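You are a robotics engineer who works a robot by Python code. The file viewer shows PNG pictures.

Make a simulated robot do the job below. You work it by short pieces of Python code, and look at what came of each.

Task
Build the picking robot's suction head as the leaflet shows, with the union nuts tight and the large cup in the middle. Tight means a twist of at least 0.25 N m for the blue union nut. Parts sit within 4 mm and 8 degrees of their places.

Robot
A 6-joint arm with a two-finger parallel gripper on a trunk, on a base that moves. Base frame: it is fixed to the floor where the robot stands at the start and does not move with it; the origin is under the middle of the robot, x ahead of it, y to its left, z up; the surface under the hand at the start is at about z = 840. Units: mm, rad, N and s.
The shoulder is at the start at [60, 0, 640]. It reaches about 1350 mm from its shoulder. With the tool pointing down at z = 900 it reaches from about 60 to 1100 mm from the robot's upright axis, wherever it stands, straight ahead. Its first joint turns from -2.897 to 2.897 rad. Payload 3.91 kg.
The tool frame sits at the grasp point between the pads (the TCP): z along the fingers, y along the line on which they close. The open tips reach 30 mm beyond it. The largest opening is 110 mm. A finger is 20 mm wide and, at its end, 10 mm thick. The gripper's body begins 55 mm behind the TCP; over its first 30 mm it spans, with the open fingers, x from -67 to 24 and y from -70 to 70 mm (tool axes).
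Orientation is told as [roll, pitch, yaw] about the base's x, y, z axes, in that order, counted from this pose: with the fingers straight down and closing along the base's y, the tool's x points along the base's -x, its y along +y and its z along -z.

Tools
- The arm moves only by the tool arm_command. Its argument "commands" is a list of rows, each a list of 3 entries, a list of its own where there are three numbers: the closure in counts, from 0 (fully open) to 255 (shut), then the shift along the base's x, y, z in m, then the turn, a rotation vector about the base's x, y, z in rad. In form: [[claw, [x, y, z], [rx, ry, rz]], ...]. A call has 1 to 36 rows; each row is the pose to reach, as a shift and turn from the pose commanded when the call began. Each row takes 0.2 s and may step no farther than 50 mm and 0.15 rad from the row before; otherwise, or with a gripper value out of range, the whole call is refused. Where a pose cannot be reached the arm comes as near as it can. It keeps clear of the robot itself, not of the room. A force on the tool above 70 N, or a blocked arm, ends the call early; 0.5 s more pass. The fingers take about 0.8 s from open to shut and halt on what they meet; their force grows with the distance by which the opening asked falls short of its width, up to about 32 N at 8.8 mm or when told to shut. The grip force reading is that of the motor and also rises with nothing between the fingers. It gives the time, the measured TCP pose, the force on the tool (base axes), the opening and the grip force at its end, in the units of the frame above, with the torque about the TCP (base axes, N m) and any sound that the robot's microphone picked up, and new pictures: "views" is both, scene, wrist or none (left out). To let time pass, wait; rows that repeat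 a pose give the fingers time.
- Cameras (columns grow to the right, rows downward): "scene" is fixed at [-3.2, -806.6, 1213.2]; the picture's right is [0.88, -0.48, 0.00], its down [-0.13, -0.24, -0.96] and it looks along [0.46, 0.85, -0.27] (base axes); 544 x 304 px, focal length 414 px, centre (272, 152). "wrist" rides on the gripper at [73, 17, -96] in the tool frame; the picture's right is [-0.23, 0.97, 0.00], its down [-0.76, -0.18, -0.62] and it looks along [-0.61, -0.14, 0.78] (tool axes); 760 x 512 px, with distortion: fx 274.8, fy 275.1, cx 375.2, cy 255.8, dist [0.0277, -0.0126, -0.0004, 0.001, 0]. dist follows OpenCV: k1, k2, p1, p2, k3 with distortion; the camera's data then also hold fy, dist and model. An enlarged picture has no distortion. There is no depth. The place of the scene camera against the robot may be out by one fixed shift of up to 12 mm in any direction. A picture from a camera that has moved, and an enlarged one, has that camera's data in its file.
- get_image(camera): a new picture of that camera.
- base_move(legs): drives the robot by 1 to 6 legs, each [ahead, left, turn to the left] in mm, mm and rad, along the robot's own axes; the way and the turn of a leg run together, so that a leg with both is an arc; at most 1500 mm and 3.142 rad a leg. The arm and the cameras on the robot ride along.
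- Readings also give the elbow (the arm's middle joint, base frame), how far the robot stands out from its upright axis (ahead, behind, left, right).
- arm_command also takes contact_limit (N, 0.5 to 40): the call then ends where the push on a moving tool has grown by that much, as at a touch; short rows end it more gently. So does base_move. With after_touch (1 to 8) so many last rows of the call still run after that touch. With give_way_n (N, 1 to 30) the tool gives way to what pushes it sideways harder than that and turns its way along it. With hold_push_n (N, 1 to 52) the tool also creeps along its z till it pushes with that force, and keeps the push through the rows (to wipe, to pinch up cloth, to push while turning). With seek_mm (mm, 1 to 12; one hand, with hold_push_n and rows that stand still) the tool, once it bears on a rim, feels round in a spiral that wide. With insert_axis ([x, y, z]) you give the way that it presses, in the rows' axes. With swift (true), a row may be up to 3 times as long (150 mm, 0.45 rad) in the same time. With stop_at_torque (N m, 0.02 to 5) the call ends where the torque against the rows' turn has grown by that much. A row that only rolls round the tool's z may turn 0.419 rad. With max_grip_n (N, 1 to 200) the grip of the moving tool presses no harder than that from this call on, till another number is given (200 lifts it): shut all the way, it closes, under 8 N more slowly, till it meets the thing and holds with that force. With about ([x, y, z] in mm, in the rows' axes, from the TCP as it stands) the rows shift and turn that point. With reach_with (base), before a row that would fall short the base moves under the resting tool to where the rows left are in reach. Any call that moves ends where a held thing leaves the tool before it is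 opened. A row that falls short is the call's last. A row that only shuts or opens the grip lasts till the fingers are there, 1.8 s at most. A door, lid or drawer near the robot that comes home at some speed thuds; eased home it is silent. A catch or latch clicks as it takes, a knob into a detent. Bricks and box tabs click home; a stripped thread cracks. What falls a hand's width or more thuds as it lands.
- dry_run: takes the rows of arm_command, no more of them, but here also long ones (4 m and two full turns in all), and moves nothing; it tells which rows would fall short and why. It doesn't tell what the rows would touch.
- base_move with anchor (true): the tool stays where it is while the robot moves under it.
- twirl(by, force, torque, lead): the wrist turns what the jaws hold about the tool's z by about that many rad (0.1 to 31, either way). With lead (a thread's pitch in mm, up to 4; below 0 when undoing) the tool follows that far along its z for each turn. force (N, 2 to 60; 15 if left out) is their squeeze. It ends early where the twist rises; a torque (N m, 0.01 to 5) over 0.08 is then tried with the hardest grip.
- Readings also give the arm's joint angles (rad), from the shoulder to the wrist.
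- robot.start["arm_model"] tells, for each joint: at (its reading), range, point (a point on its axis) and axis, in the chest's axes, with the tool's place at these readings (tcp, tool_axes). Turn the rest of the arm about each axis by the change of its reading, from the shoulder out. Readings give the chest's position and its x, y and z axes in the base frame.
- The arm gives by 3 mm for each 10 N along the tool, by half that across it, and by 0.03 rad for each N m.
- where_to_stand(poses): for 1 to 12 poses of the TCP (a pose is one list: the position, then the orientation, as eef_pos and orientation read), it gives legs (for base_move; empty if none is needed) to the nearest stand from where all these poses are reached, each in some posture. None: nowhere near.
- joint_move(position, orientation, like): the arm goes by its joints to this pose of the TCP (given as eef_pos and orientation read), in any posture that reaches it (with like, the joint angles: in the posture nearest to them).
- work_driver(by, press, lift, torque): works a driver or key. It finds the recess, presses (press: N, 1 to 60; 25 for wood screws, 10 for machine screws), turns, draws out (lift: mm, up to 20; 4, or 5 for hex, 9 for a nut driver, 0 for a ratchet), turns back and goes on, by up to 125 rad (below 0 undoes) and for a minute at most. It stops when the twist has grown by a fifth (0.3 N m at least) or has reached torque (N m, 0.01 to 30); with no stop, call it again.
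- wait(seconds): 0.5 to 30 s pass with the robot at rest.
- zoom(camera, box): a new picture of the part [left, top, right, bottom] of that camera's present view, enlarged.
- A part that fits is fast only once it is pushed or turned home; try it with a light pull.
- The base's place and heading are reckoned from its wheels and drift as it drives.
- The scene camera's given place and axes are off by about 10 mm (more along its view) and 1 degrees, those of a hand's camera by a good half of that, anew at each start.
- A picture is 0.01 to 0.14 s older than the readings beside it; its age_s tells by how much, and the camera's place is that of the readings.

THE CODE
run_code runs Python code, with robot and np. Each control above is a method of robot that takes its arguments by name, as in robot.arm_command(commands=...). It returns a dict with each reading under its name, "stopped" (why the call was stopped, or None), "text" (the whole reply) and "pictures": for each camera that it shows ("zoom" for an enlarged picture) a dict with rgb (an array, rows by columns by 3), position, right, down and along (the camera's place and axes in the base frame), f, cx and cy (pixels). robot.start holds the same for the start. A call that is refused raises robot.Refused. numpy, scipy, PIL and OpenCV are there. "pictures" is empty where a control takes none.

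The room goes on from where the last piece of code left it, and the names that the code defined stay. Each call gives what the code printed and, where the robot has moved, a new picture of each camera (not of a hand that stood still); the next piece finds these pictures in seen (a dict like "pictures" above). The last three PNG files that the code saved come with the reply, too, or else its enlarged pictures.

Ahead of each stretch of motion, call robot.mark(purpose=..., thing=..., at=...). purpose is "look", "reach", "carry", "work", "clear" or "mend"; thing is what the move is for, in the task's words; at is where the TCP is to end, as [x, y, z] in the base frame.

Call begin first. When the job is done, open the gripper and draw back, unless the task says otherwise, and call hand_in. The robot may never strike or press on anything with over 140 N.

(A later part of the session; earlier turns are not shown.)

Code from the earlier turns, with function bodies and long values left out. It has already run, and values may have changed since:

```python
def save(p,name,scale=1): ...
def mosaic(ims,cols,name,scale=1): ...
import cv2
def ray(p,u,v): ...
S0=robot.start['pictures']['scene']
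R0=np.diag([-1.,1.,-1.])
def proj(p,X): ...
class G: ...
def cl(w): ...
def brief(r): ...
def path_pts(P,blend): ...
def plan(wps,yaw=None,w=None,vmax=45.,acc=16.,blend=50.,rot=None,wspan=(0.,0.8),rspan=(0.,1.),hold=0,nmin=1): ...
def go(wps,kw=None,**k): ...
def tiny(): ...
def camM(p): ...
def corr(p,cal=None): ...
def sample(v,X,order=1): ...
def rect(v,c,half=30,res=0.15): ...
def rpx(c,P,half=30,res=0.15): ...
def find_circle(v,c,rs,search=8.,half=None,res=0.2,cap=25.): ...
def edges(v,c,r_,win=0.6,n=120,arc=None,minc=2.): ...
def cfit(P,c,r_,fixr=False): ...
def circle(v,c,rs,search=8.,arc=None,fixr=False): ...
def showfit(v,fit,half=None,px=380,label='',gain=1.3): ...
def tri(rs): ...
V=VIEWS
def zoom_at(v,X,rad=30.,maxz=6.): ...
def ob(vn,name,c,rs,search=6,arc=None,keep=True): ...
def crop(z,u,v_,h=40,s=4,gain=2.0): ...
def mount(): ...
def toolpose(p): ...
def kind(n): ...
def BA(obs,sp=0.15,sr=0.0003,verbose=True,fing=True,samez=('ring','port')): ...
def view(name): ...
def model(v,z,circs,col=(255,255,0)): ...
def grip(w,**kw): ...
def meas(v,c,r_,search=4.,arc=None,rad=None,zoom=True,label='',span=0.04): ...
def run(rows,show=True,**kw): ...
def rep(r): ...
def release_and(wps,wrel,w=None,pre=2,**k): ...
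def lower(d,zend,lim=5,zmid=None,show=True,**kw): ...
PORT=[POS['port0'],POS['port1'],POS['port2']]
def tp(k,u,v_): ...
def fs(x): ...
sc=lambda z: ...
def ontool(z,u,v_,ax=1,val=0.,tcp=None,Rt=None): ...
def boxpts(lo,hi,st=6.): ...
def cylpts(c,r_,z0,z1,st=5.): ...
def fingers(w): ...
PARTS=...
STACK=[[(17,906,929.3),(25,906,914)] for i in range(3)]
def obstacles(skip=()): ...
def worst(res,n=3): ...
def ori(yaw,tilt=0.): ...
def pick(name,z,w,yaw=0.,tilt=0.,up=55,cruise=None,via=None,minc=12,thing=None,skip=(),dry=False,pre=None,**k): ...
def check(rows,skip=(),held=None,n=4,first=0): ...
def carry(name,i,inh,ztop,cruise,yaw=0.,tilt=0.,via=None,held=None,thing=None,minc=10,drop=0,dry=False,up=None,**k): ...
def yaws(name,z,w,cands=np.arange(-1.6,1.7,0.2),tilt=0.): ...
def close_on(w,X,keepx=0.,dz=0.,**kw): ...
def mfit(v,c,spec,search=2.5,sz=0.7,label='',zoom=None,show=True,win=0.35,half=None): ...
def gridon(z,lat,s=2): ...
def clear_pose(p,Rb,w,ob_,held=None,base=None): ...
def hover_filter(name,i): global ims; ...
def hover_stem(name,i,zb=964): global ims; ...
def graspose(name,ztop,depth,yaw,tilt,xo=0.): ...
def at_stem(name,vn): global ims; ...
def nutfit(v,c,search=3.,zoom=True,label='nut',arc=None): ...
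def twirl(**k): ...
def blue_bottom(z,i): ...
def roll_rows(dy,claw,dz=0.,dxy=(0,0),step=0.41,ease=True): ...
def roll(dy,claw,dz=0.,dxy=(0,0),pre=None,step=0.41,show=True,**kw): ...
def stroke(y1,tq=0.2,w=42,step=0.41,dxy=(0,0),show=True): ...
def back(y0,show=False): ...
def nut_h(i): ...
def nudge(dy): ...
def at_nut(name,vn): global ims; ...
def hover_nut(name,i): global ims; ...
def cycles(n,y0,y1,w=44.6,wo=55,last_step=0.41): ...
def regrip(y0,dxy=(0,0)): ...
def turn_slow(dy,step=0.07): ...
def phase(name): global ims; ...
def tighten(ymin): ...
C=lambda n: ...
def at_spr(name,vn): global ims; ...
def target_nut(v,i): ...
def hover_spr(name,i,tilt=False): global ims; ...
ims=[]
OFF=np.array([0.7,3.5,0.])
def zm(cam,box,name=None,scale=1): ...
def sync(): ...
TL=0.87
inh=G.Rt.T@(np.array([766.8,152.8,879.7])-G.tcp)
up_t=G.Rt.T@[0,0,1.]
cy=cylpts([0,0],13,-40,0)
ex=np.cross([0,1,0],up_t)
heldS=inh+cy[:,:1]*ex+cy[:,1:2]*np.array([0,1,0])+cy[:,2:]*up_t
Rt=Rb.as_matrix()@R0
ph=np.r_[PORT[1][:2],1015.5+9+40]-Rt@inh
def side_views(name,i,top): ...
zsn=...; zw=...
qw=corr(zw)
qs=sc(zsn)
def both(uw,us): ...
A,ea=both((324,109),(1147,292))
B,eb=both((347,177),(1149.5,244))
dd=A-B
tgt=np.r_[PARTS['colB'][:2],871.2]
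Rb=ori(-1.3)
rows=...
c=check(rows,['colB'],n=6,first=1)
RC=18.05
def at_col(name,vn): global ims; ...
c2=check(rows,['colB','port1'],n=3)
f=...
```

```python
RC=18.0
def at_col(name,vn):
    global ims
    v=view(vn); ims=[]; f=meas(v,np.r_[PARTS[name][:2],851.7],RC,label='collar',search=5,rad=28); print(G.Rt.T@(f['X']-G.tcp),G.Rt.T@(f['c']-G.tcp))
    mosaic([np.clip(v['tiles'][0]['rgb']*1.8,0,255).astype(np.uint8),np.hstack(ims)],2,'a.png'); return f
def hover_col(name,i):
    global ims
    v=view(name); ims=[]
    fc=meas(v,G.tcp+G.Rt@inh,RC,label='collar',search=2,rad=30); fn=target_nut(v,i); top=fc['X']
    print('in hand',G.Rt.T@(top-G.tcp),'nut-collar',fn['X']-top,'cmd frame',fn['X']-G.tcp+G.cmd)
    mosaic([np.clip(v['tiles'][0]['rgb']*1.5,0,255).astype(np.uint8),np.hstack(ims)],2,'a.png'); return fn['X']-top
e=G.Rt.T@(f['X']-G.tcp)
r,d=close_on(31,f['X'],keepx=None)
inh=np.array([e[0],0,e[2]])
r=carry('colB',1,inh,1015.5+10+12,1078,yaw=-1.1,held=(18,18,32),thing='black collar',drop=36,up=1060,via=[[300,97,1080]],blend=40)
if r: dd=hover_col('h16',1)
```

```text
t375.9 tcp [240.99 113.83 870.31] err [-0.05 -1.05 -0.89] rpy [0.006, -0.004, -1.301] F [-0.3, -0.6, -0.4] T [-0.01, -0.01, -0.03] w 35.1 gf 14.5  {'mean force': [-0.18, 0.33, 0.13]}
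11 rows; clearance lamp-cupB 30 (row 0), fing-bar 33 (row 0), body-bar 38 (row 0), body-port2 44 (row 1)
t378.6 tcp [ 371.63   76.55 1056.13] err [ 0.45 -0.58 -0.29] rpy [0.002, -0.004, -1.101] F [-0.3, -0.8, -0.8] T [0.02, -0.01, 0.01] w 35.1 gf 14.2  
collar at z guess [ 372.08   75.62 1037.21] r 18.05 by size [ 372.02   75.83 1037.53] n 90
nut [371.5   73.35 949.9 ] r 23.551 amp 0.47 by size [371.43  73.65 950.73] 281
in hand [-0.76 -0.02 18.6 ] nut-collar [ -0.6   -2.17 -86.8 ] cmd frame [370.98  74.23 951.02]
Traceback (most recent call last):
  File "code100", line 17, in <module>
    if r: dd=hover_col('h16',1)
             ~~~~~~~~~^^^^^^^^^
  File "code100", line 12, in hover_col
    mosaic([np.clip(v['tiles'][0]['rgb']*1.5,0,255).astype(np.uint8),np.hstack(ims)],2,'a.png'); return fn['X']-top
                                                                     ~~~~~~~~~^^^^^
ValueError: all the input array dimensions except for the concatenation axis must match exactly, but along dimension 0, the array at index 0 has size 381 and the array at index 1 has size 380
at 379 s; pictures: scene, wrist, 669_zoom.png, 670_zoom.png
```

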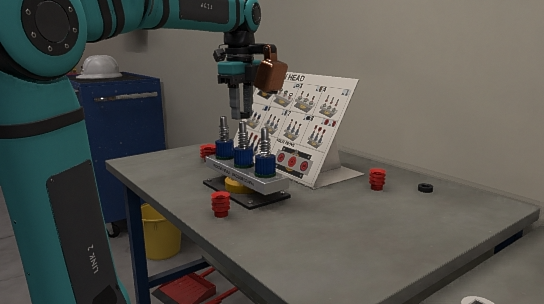

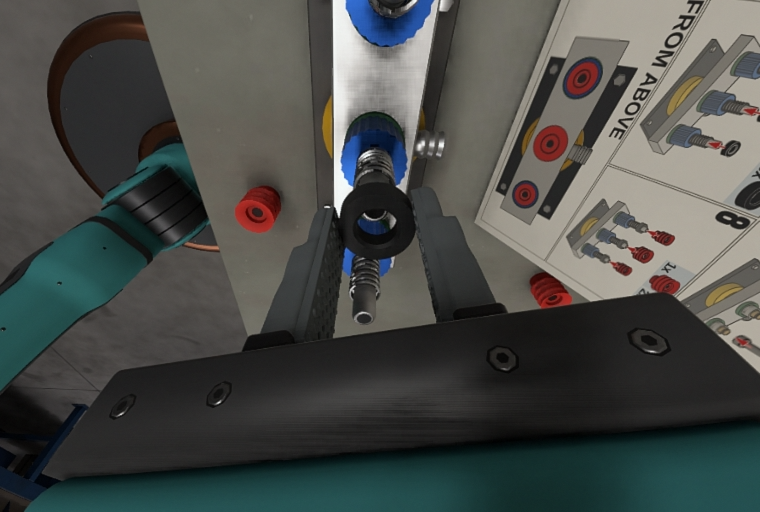

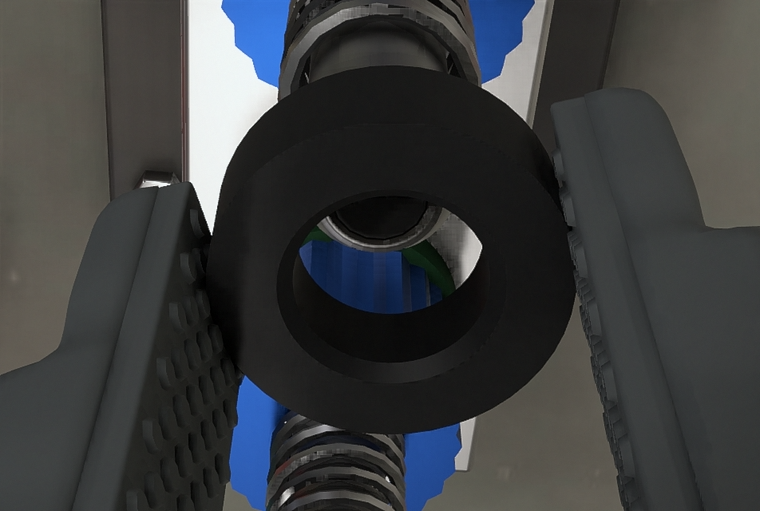

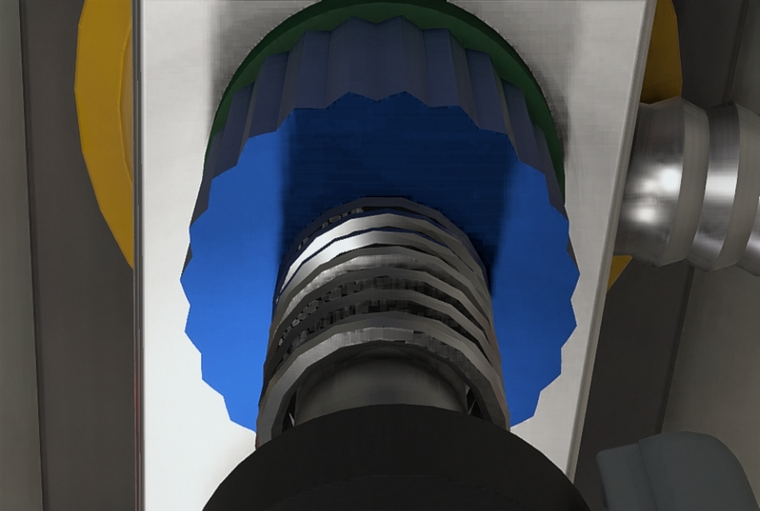

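```python
def hs(l): return np.hstack([a_[:380,:380] for a_ in l])
def hover_col(name,i,again=False):
    global ims
    v=V[name] if again else view(name); ims=[]
    fc=meas(v,G.tcp+G.Rt@inh,RC,label='collar',search=2,rad=30); fn=target_nut(v,i); top=fc['X']
    tp_=mfit(v,fn['X']+[0,0,65.6],[(5.5,0,[(115,245)])],search=1.2,sz=0.1,label='tip',zoom=14,half=14)
    print('in hand',G.Rt.T@(top-G.tcp),'nut-collar',fn['X']-top,'tip-collar',tp_-top,'cmd frame',fn['X']-G.tcp+G.cmd)
    mosaic([hs(ims)],1,'a.png'); return fn['X']-top,tp_-top
dn,dt=hover_col('h16',1,True)
```

```text
collar at z guess [ 372.08   75.62 1037.21] r 18.05 by size [ 372.02   75.83 1037.53] n 90
nut [371.5   73.35 949.9 ] r 23.551 amp 0.47 by size [371.43  73.65 950.73] 281
tip [ 371.09   73.46 1016.33] inl 41/53
in hand [-0.76 -0.02 18.6 ] nut-collar [ -0.6   -2.17 -86.8 ] tip-collar [ -0.93  -2.37 -21.2 ] cmd frame [370.98  74.23 951.02]
at 379 s; pictures: a.png
```

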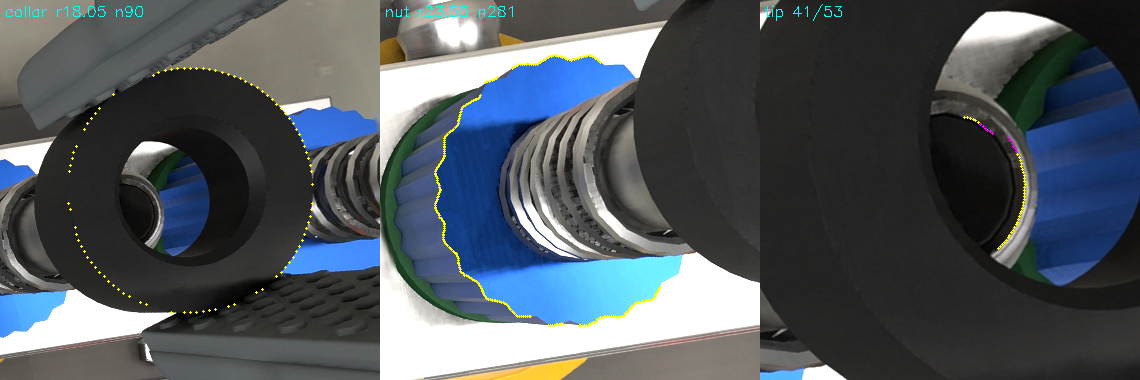

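```python
r=lower((dn+dt)/2,1018.3,lim=5,zmid=G.cmd[2]-5.5)
OFF=OFF+[0.3,2.3,0]; G.cmd=G.cmd+[0.3,2.3,0]; sync()
save(zm('scene',[205,105,305,175]),'b.png',1.5)
if G.cmd[2]<1023.5:
    STACK[1].append((18,990,1002)); robot.mark(purpose='clear',thing='black collar',at=[371.5,76.4,1070]); r=grip(50)
PARTS['colC'][3]=PARTS['colA'][3]=852; PARTS['colC'][:2]=[765.5,-144.2]
yaws('colC',871.2,54,[-1.5,-1.3,-1.1,-0.9])
```

```text
t381.1 tcp [ 370.77   74.7  1021.34] err [ 0.36 -0.16 -0.03] rpy [0.001, -0.002, -1.102] F [0.3, -0.9, 0.2] T [-0.01, -0.03, -0.01] w 35.1 gf 14.6 stopped in row 9: the force on the tool changed by as much as was aske 
t381.8 tcp [ 370.68   77.32 1021.09] err [-0.03  0.16 -0.28] rpy [0.0, -0.003, -1.102] F [-0.2, -0.1, -0.1] T [-0.03, -0.01, 0.01] w 50.1 gf 0.2  {'mean force': [0.04, -0.2, 0.28]}
   -1.5 [(('body', 'cupC'), 58), (('body', 'wall'), 62), (('fing', 'cupC'), 62)]
   -1.3 [(('body', 'wall'), 61), (('body', 'cupC'), 65), (('fing', 'cupC'), 68)]
   -1.1 [(('lamp', 'wall'), 53), (('body', 'wall'), 59), (('lamp', 'table'), 71)]
   -0.9 [(('lamp', 'wall'), 34), (('body', 'wall'), 59), (('lamp', 'table'), 71)]
at 382 s; pictures: scene, wrist, b.png
```

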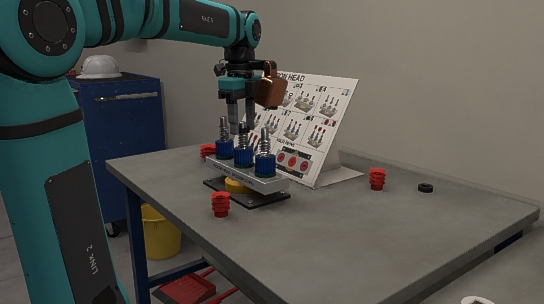

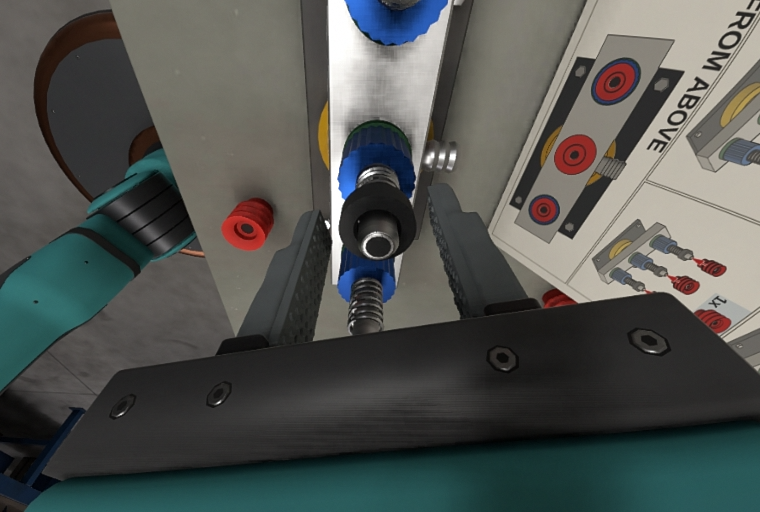

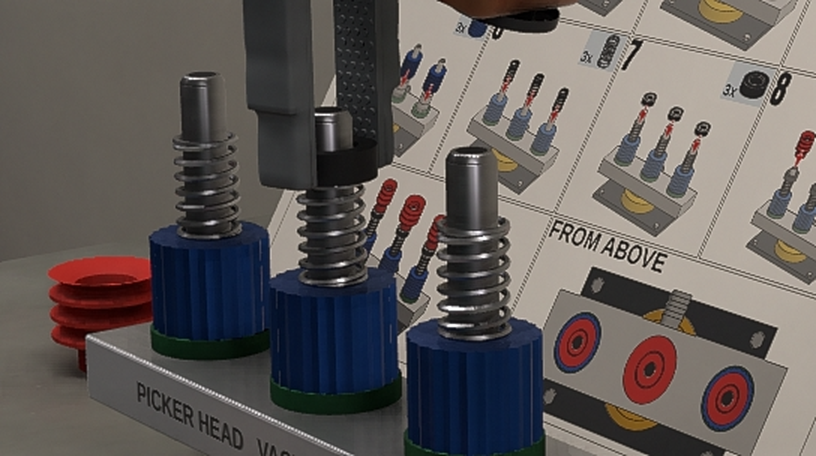

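```python
r=pick('colC',872.3,54,yaw=-1.1,thing='black collar',skip=['port1'],cruise=1075,minc=15,via=[[520,-110,1065],[765.5,-146,965]],blend=40)
if r: f=at_col('colC','g17')
```

```text
18 rows; clearance fing-port0 26 (row 4), cam-leaflet 45 (row 11), lamp-port0 49 (row 0), lamp-wall 53 (row 17)
t385.7 tcp [ 765.53 -144.76  871.51] err [ 0.03 -0.56 -0.79] rpy [0.004, -0.004, -1.099] F [0.1, -0.3, -0.1] T [-0.03, -0.02, 0.05] w 53.6 gf 0.0  
collar at z guess [ 764.32 -143.06  851.7 ] r 17.96 by size [ 764.37 -143.22  851.43] n 114
[ 1.97 -0.43 20.07] [ 2.13 -0.4  19.8 ]
at 386 s; pictures: scene, wrist, a.png
```

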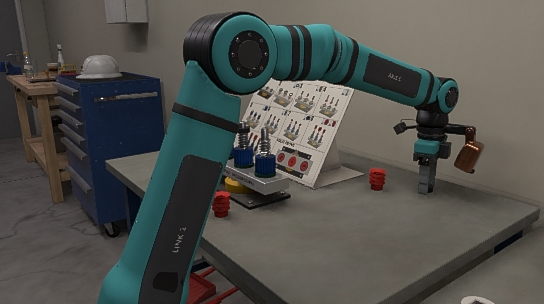

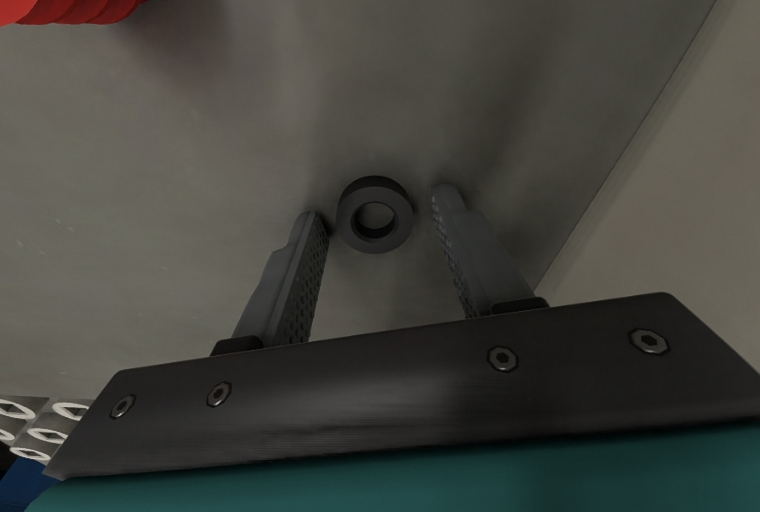

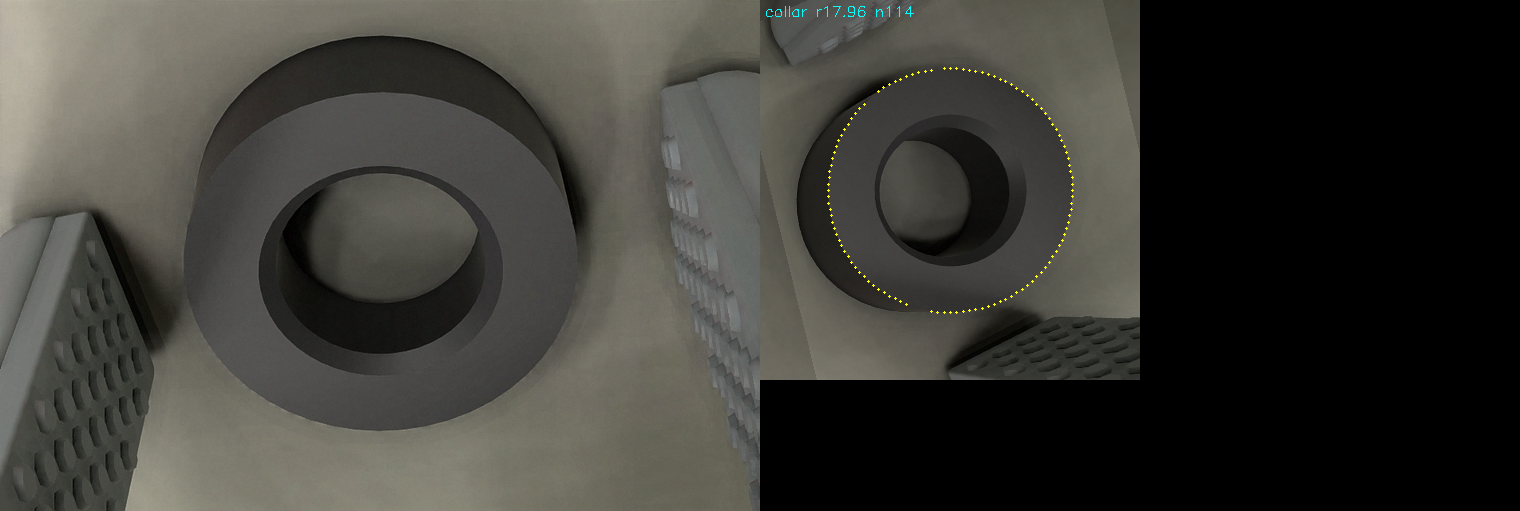

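```python
e=G.Rt.T@(f['X']-G.tcp)
r,d=close_on(31,f['X'],keepx=None)
inh=np.array([e[0],0,e[2]])
r=carry('colC',0,inh,1015.5+10+12,1078,yaw=-0.6,held=(18,18,32),thing='black collar',drop=36,up=960,via=[[520,-110,1075]],blend=40)
if r: dn,dt=hover_col('h17',0)
```

```text
t386.7 tcp [ 765.91 -144.51  871.23] err [ 0.41 -0.31 -1.07] rpy [0.003, -0.004, -1.099] F [-0.1, -1.2, 1.0] T [0.01, -0.01, 0.0] w 35.0 gf 13.0  {'mean force': [-0.13, -0.18, 0.46]}
16 rows; clearance cam-leaflet 46 (row 5), lamp-wall 53 (row 0), fing-port1 55 (row 15), body-wall 59 (row 0)
t390.4 tcp [ 387.58  -15.41 1058.76] err [ 0.45 -1.65  1.18] rpy [0.001, 0.0, -0.601] F [-0.6, 0.9, 0.8] T [0.02, -0.03, 0.02] w 35.0 gf 12.5  
collar at z guess [ 386.09  -14.42 1038.69] r 18.01 by size [ 386.06  -14.39 1038.75] n 105
nut [386.19 -14.23 949.9 ] r 23.647 amp 0.47 by size [385.81 -13.82 951.54] 279
tip [ 386.94  -14.54 1017.15] inl 32/42
in hand [ 1.83 -0.04 20.  ] nut-collar [ -0.25   0.57 -87.21] tip-collar [  0.89  -0.15 -21.6 ] cmd frame [385.36 -12.17 950.36]
at 390 s; pictures: scene, wrist, a.png
```

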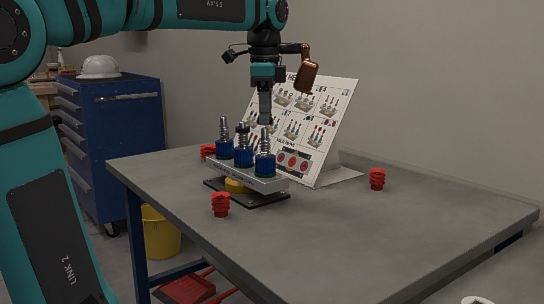

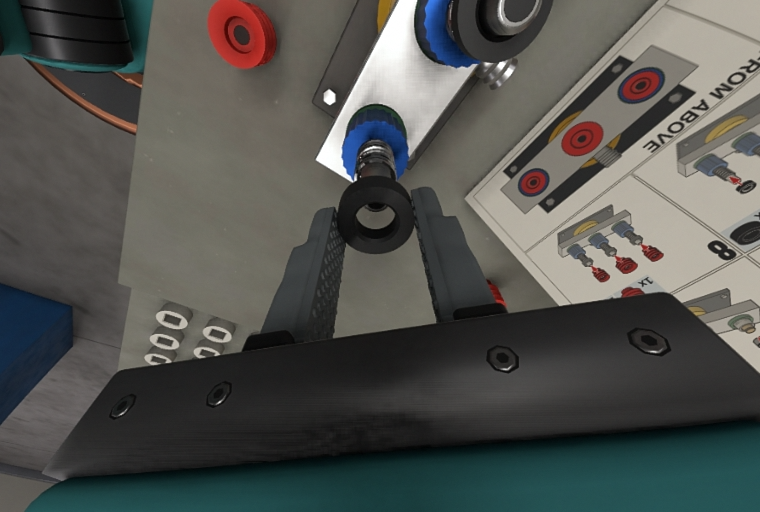

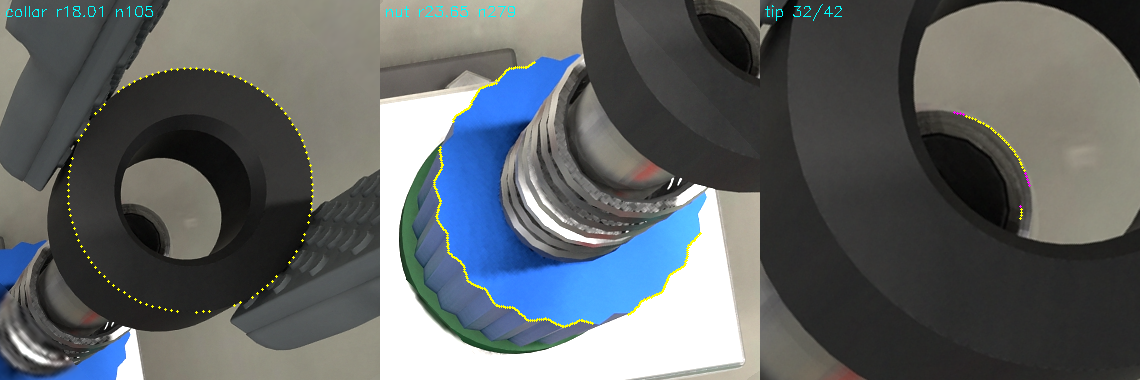

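```python
r=lower([-0.2,0.35],1019.3,lim=5,zmid=G.cmd[2]-5.5)
save(zm('scene',[205,105,305,175]),'b.png',1.5)
if G.cmd[2]<1025:
    STACK[0].append((18,990,1002)); robot.mark(purpose='clear',thing='black collar',at=[385.5,-12.6,1070]); r=grip(50)
    yaws('colA',872.3,54,[-0.6,-0.3,0,0.3,0.6])
    r=pick('colA',872.3,56,yaw=0.2,thing='black collar',skip=['port0'],cruise=1078,minc=18,via=[[375,330,1078],[470,520,1010],[516.5,542.6,940]],blend=45)
    if r: f=at_col('colA','g18')
```

```text
t393.0 tcp [ 385.76  -14.71 1022.76] err [-1.17 -1.3   0.03] rpy [0.001, -0.003, -0.6] F [0.2, -0.1, 1.1] T [0.0, -0.01, 0.0] w 35.0 gf 12.9 stopped in row 9: the force on the tool changed by as much as was aske 
t393.6 tcp [ 386.57  -14.76 1021.78] err [-0.36 -1.36 -0.95] rpy [0.0, 0.0, -0.6] F [0.9, 0.0, 0.9] T [-0.01, 0.02, 0.0] w 50.0 gf 0.0  {'mean force': [0.33, -0.53, 0.29]}
   -0.6 [(('upper arm', 'table'), 42), (('lamp', 'leaflet'), 42), (('body', 'leaflet'), 63)]
   -0.3 [(('upper arm', 'table'), 42), (('body', 'leaflet'), 60), (('lamp', 'leaflet'), 68)]
   0 [(('upper arm', 'table'), 42), (('body', 'leaflet'), 62), (('hub', 'leaflet'), 69)]
   0.3 [(('upper arm', 'table'), 42), (('body', 'leaflet'), 61), (('hub', 'leaflet'), 69)]
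   0.6 [(('upper arm', 'table'), 42), (('body', 'leaflet'), 60), (('hub', 'leaflet'), 69)]
21 rows; clearance fing-port1 33 (row 5), fing-port2 33 (row 7), lamp-leaflet 37 (row 14), upper arm-table 42 (row 20)
t399.0 tcp [516.1  543.24 871.91] err [-0.4   0.64 -0.39] rpy [0.001, -0.002, 0.203] F [-0.8, -1.2, 0.9] T [0.02, 0.02, 0.02] w 56.2 gf 0.1  
collar at z guess [515.33 545.47 851.7 ] r 17.94 by size [515.55 545.47 851.35] n 118
[ 0.12  2.28 20.56] [ 0.34  2.32 20.21]
at 399 s; pictures: scene, wrist, b.png, a.png
```

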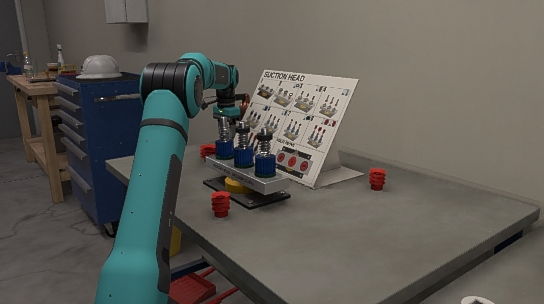

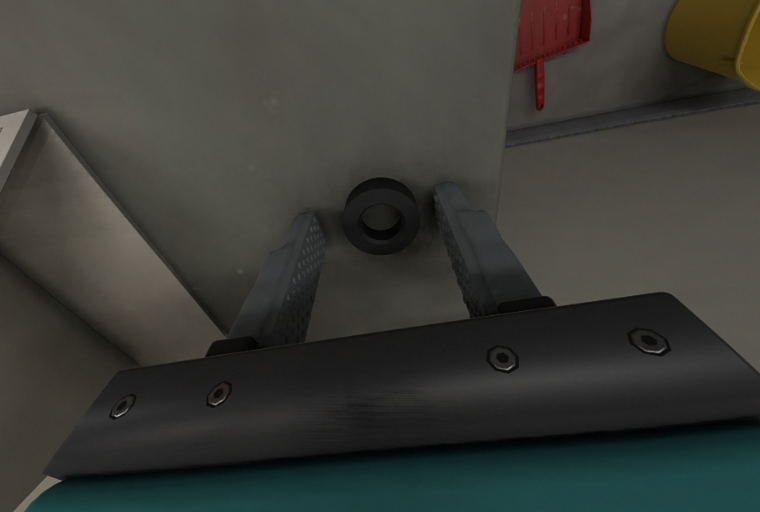

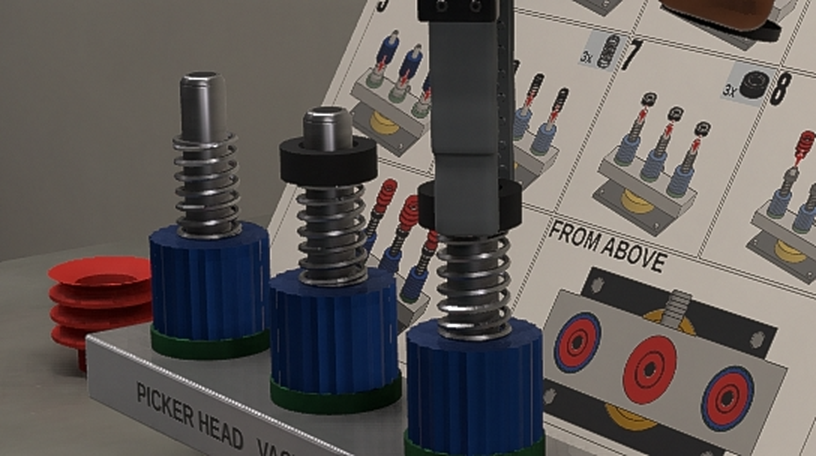

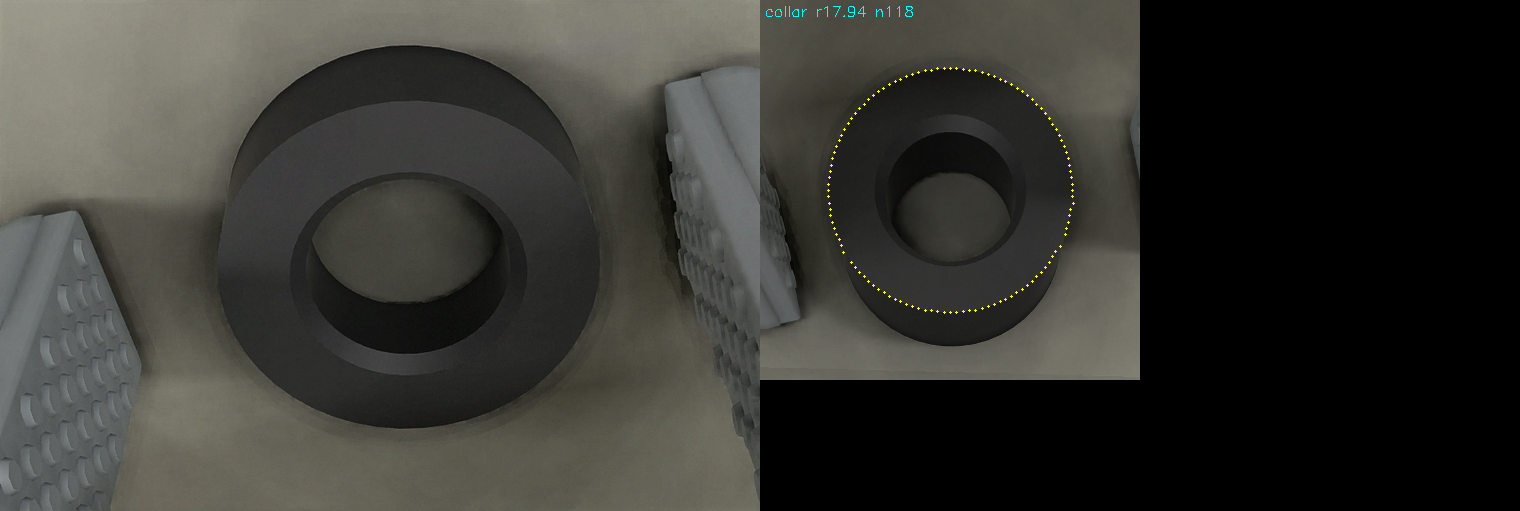

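```python
e=G.Rt.T@(f['X']-G.tcp)
r,d=close_on(31,f['X'],keepx=None)
inh=np.array([e[0],0,e[2]])
r=carry('colA',2,inh,1015.5+10+12,1078,yaw=0.2,held=(18,18,32),thing='black collar',drop=36,up=930,via=[[420,500,1010],[362,280,1078]],blend=45,minc=16)
if r: dn,dt=hover_col('h18',2)
```

```text
t400.0 tcp [514.78 543.9  871.64] err [-1.26 -0.94 -0.66] rpy [0.005, -0.004, 0.202] F [0.4, -0.4, 0.4] T [0.02, 0.0, 0.02] w 35.3 gf 12.7  
16 rows; clearance upper arm-table 41 (row 0), fing-port1 52 (row 15), lamp-leaflet 58 (row 6), held-port1 59 (row 15)
t403.5 tcp [ 357.23  163.34 1057.39] err [-0.58 -2.12 -0.68] rpy [0.003, -0.004, 0.204] F [-0.2, 0.2, -1.0] T [0.01, -0.02, 0.01] w 35.3 gf 12.6  
collar at z guess [ 356.88  163.32 1036.82] r 17.97 by size [ 357.    163.32 1036.64] n 96
nut [358.13 164.22 949.9 ] r 23.465 amp 0.47 by size [358.09 164.22 950.02] 280
tip [ 357.83  164.71 1015.62] inl 57/57
in hand [ 0.33 -0.02 20.74] nut-collar [  1.09   0.9  -86.62] tip-collar [  0.83   1.39 -21.02] cmd frame [358.66 166.34 950.7 ]
at 404 s; pictures: scene, wrist, a.png
```

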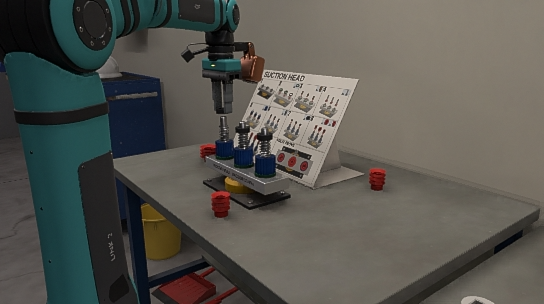

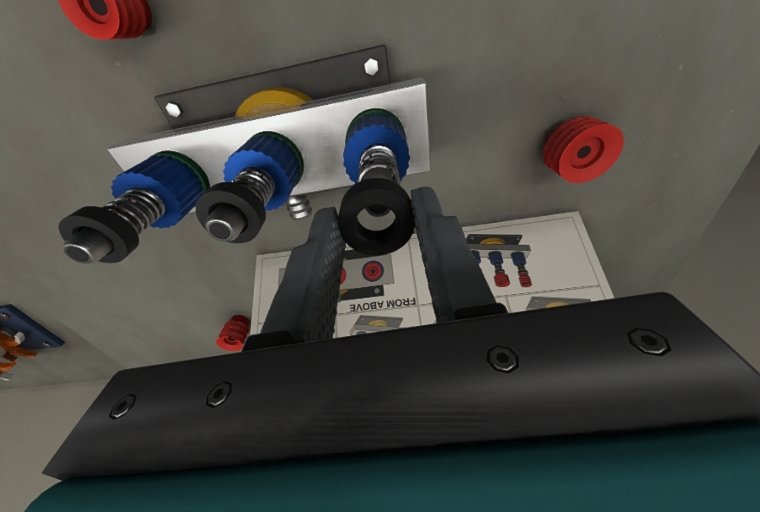

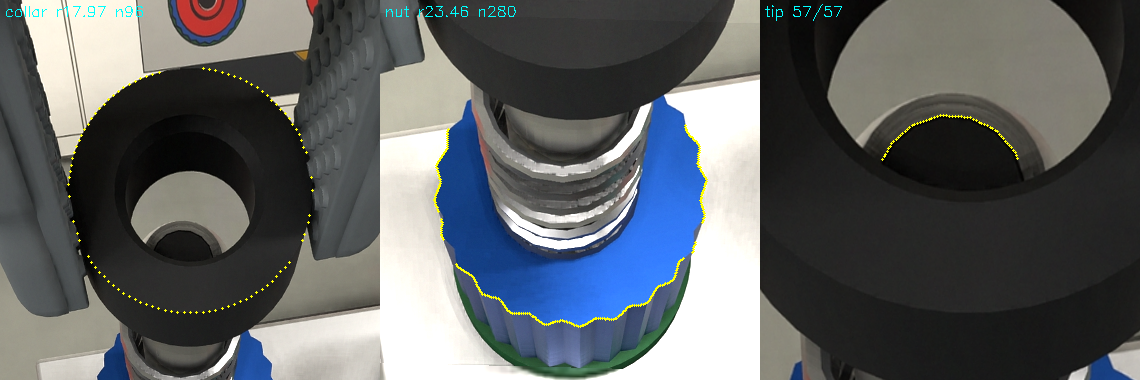

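```python
v=V['h18']; ims=[]; fl=meas(v,[382.3,363.8,886.3],26.85,label='cupL',search=5); PARTS['cupL'][:2]=fl['X'][:2]+(G.cmd-G.tcp)[:2]*0.5
r=lower([0.7,0.9],1020,lim=5,zmid=G.cmd[2]-5.5)
save(zm('scene',[190,105,290,175]),'b.png',1.5)
def at_cup(name,vn,R):
    global ims
    v=view(vn); ims=[]; f=meas(v,np.r_[PARTS[name][:2],886.3],R,label='cup',search=5,rad=R+12); print(G.Rt.T@(f['X']-G.tcp),G.Rt.T@(f['c']-G.tcp))
    mosaic([v['tiles'][0],hs(ims)],2,'a.png'); return f
if G.cmd[2]<1025.5:
    STACK[2].append((18,990,1002)); robot.mark(purpose='clear',thing='black collar',at=[357.7,165.4,1070]); r=grip(50)
    yaws('cupL',888,72,[0.2,0.5,0.8,1.1])
```

```text
cupL at z guess [381.94 363.21 886.3 ] r 26.88 by size [381.83 362.98 886.6 ] n 119
t406.1 tcp [ 359.21  165.74 1022.96] err [ 0.7  -0.62  0.02] rpy [0.004, -0.004, 0.203] F [0.0, 0.1, 1.6] T [0.02, 0.01, -0.05] w 35.3 gf 11.5 stopped in row 9: the force on the tool changed by as much as was aske 
t406.8 tcp [ 359.01  165.64 1023.19] err [ 0.5  -0.71  0.25] rpy [0.003, -0.003, 0.202] F [-0.1, 0.8, -1.1] T [0.0, -0.01, 0.0] w 50.0 gf 0.0  {'mean force': [-0.46, 0.23, 0.35]}
   0.2 [(('lamp', 'leaflet'), 19), (('fing', 'lbase'), 81), (('lamp', 'table'), 88)]
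   0.5 [(('lamp', 'leaflet'), 17), (('fing', 'lbase'), 68), (('body', 'leaflet'), 85)]
   0.8 [(('lamp', 'leaflet'), 27), (('fing', 'lbase'), 57), (('body', 'leaflet'), 83)]
   1.1 [(('fing', 'lbase'), 50), (('lamp', 'leaflet'), 57), (('body', 'leaflet'), 77)]
at 407 s; pictures: scene, wrist, b.png
```

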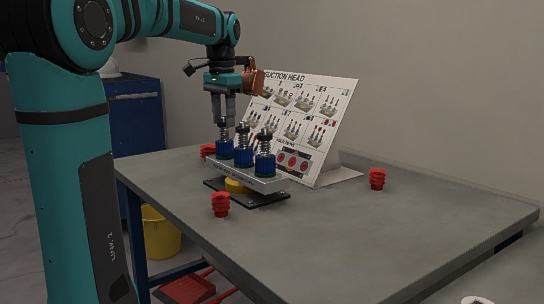

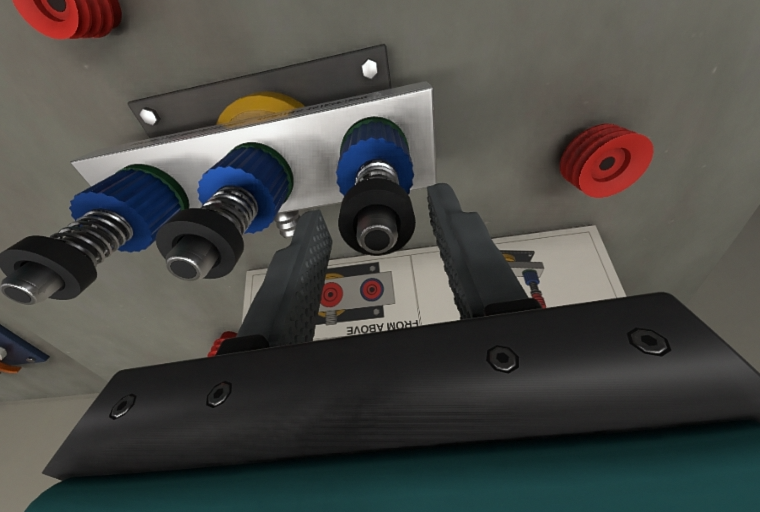

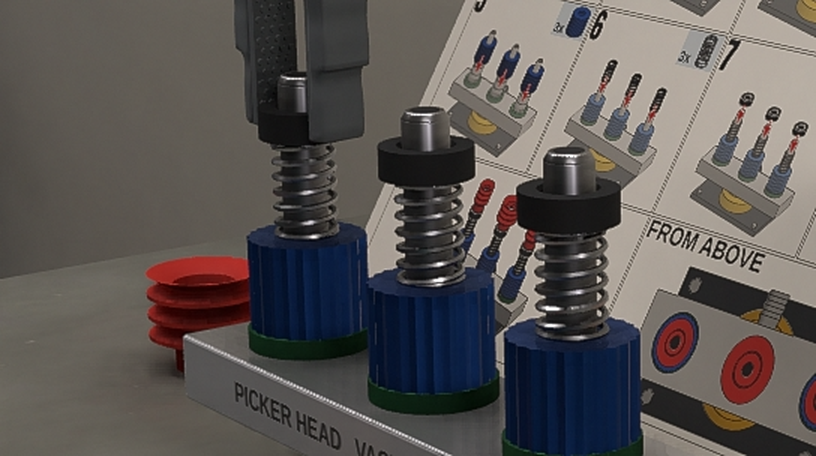

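```python
yaws('cupL',888,72,[-0.9,-0.7,-0.5])
r=pick('cupL',888,72,yaw=-0.7,thing='large cup',skip=['port2'],cruise=1075,minc=18,via=[[378,350,1030]],blend=40)
if r: f=at_cup('cupL','g19',26.85)
```

```text
-0.9 [(('lamp', 'leaflet'), 46), (('fing', 'lbase'), 49), (('body', 'leaflet'), 77)]
   -0.7 [(('lamp', 'leaflet'), 33), (('fing', 'lbase'), 53), (('body', 'leaflet'), 79)]
   -0.5 [(('lamp', 'leaflet'), 24), (('fing', 'lbase'), 59), (('body', 'leaflet'), 84)]
16 rows; clearance lamp-leaflet 33 (row 15), fing-port1 35 (row 0), fing-lbase 53 (row 15), body-port1 68 (row 0)
t410.3 tcp [382.86 363.07 888.05] err [ 0.74 -0.96  0.05] rpy [0.006, -0.006, -0.703] F [0.0, -0.4, -0.6] T [0.02, 0.01, 0.02] w 72.0 gf 0.0  
cup at z guess [382.88 363.9  886.3 ] r 27.03 by size [382.59 364.26 886.91] n 119
[0.98 0.72 1.14] [0.53 0.63 1.75]
at 410 s; pictures: scene, wrist, a.png
```

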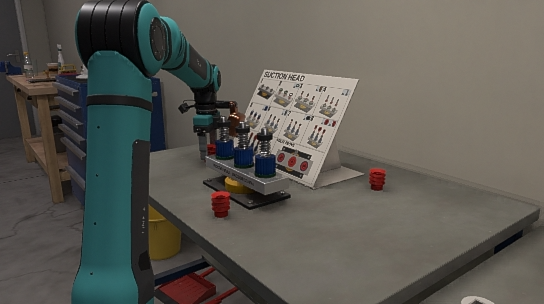

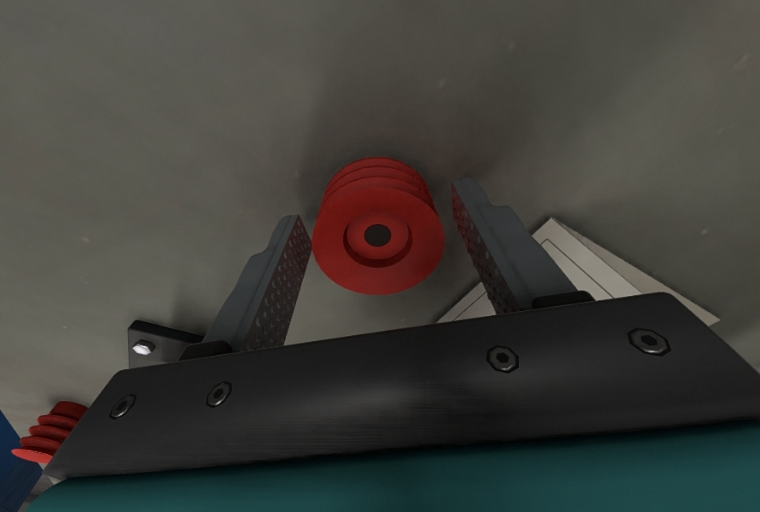

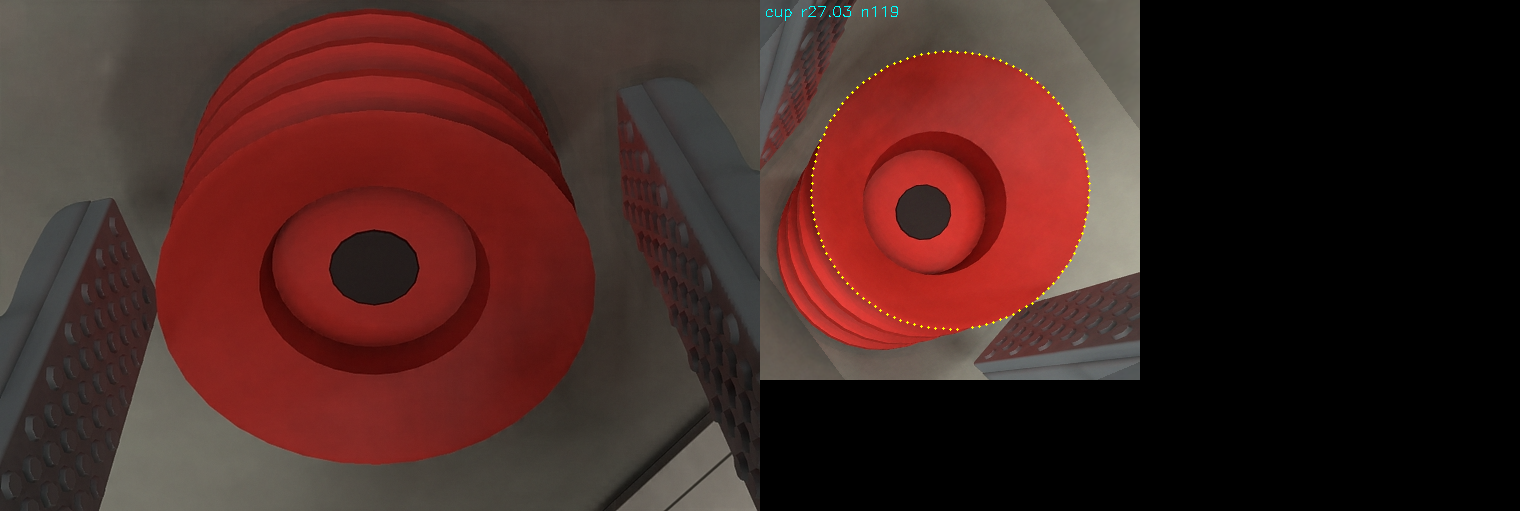

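```python
def target_nut(v,i,half=118):
    q=corr(v['full']); o=q['position']; c=np.r_[PORT[i][:2],949.9]; az=np.degrees(np.arctan2(o[1]-c[1],o[0]-c[0]))
    return nutfit(v,c,search=2.5,arc=[(az-half,az+half)],label='nut')
def hover_cup(name,i,R,half):
    global ims
    v=view(name); ims=[]
    fc=meas(v,G.tcp+G.Rt@inh,R,label='cup',search=2,rad=R+12); fn=target_nut(v,i,half); top=fc['X']
    print('in hand',G.Rt.T@(top-G.tcp),'nut-cup',fn['X']-top,fn['c']-top,'cmd frame',fn['X']-G.tcp+G.cmd)
    u=proj(sc(S0),np.r_[PORT[i][:2],1020])[0]; zs=zm('scene',[int(u[0]-45),int(u[1]-25),int(u[0]+45),int(u[1]+26)]); G.zs=zs
    mosaic([hs(ims),cv2.resize(zs['rgb'],None,fx=1.4,fy=1.4)],2,'a.png'); return fn['X']-top
e=G.Rt.T@(f['X']-G.tcp)
r,d=close_on(42,f['X'],keepx=None)
inh=np.array([e[0],0,e[2]])
r=carry('cupL',1,inh,1015.5+9+46.5,1098,yaw=-0.7,held=(27,1,48),thing='large cup',drop=22,up=1050,via=[[372,250,1098]],blend=40,minc=16)
if r: dn=hover_cup('h19',1,26.85,85)
```

```text
t411.3 tcp [382.79 362.72 887.65] err [ 0.2  -1.87 -0.36] rpy [0.003, -0.007, -0.704] F [-1.3, -0.7, 1.0] T [-0.02, -0.03, -0.04] w 52.1 gf 31.6  
14 rows; clearance lamp-leaflet 34 (row 0), held-port2 35 (row 9), held-port0 50 (row 13), fing-port2 53 (row 8)
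t415.0 tcp [ 372.76   73.21 1073.46] err [ 0.47 -2.56  1.32] rpy [0.005, -0.006, -0.704] F [0.3, -0.4, -1.0] T [0.0, -0.01, -0.02] w 52.1 gf 31.7  
cup at z guess [ 372.     73.9  1072.31] r 26.98 by size [ 371.8    74.16 1072.74] n 110
nut [372.13  75.51 949.9 ] r 23.625 amp 0.47 by size [371.82  75.9  951.47] 190
in hand [1.35 0.1  0.71] nut-cup [   0.01    1.73 -121.27] [   0.33    1.35 -122.84] cmd frame [371.35  78.46 950.15]
at 415 s; pictures: scene, wrist, a.png
```

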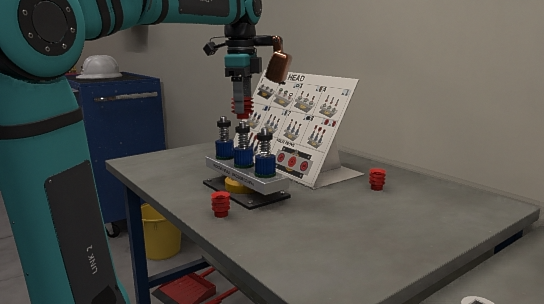

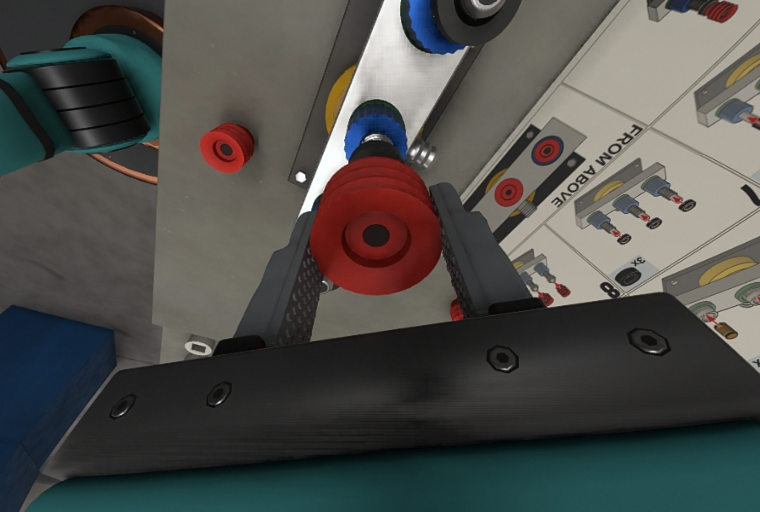

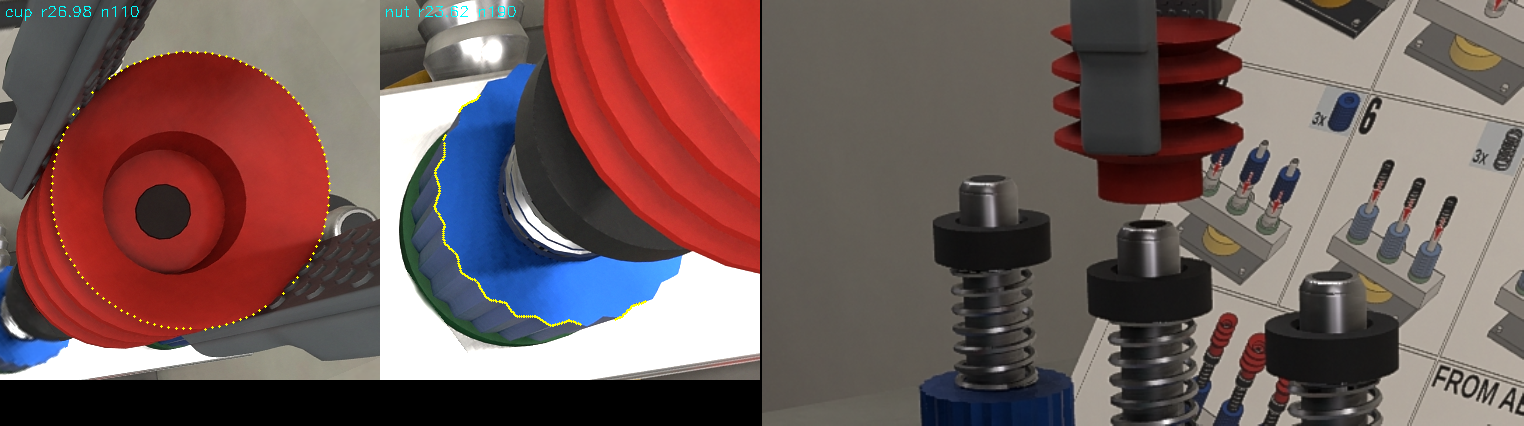

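```python
z_h=G.cmd[2]; z_seat=z_h-(121.3-(1001.9+46.6-949.9)); print('seat at',z_seat)
r=lower([-0.25,1.1],z_seat-1,lim=8,zmid=G.cmd[2]-5.5)
u=proj(sc(S0),np.r_[PORT[1][:2],1015])[0]; BOX=[int(u[0]-45),int(u[1]-25),int(u[0]+45),int(u[1]+26)]
save(zm('scene',BOX),'b.png',1.6); print(r['text'][-250:])
```

```text
seat at 1049.442182925137
t417.0 tcp [ 372.15   76.31 1051.87] err [ 0.1  -0.57 -0.  ] rpy [0.003, -0.007, -0.703] F [1.1, 0.6, 1.2] T [-0.04, -0.02, 0.0] w 52.1 gf 32.1 stopped in row 6: the force on the tool changed by as much as was aske {'heard': 'snap'}
0.6]
chest axes: [[1.0, 0.0002, -0.0018], [-0.0002, 1.0, -0.0006], [0.0018, 0.0006, 1.0]]
heard: snap
stopped in row 6: the force on the tool changed by as much as was asked; the commanded pose now lies on the row's line, as far along as the tool got
at 417 s; pictures: scene, wrist, b.png
```

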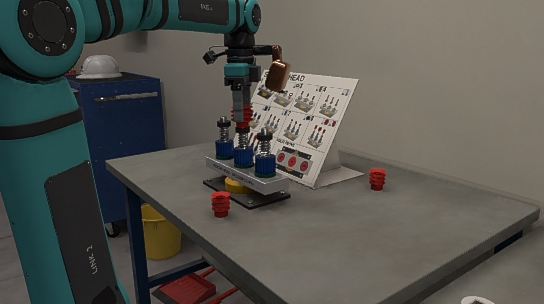

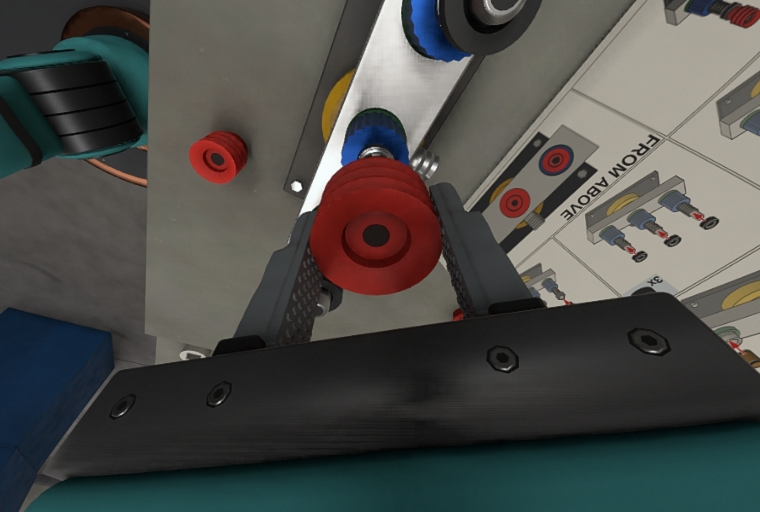

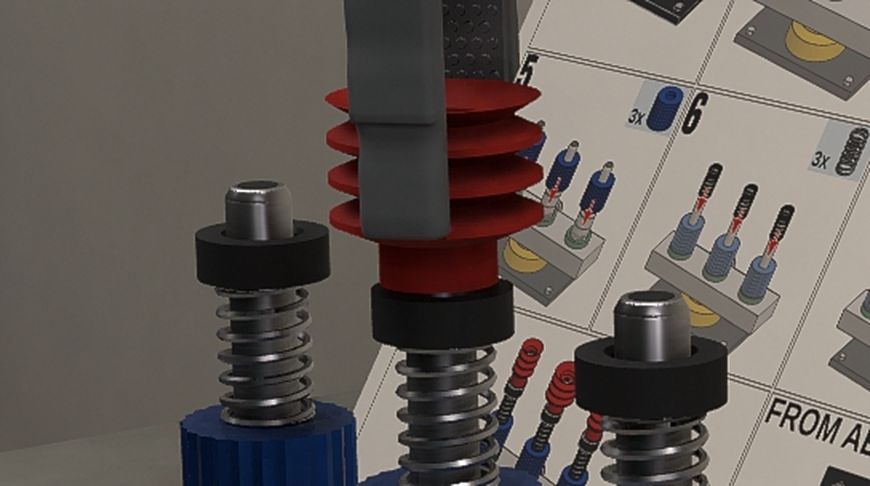

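```python
print(G.cmd, G.tcp, G.claw)
print(G.r['text'])
print(PARTS, STACK)
zm('scene',[190,95,300,185])
```

```text
[ 372.05   76.87 1051.87] [ 372.15   76.31 1051.87] 157.63636363636363
time_s: 417.0
eef_pos: [371.6, 69.2, 1052.5]
orientation: [0.005, -0.007, -0.704]
ft_force: [1.1, 0.6, 1.2]
torque: [-0.04, -0.02, 0.0]
grip_width: 52.1
grasp_force: 32.1
joint angles: [-0.691, -0.197, 0.0, 1.799, -0.009, 1.532, 1.396]
elbow: [-55.3, -280.4, 1233.2]
joints allow a turn about the tool's z of: [1.571, -4.363]
robot x, y, heading: [-61.6, -235.7, 0.0]
stands out: [541.0, 305.0, 392.0, 305.0]
chest position: [0.2, -235.1, 640.6]
chest axes: [[1.0, 0.0002, -0.0018], [-0.0002, 1.0, -0.0006], [0.0018, 0.0006, 1.0]]
heard: snap
stopped in row 6: the force on the tool changed by as much as was asked; the commanded pose now lies on the row's line, as far along as the tool got
{'cupB': [266.5, -32.3, 20, 886], 'cupC': [np.float64(666.2057141714054), np.float64(-76.4696958353391), 20, 886]} [[(24, 913, 950), (25, 906, 914), (9, 950, 1015.5), (13, 950, 990), (18, 990, 1002)], [(24, 913, 950), (25, 906, 914), (9, 950, 1015.5), (13, 950, 990), (18, 990, 1002)], [(24, 913, 950), (25, 906, 914), (9, 950, 1015.5), (13, 950, 990), (18, 990, 1002)]]
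at 417 s; pictures: 734_zoom.png
```

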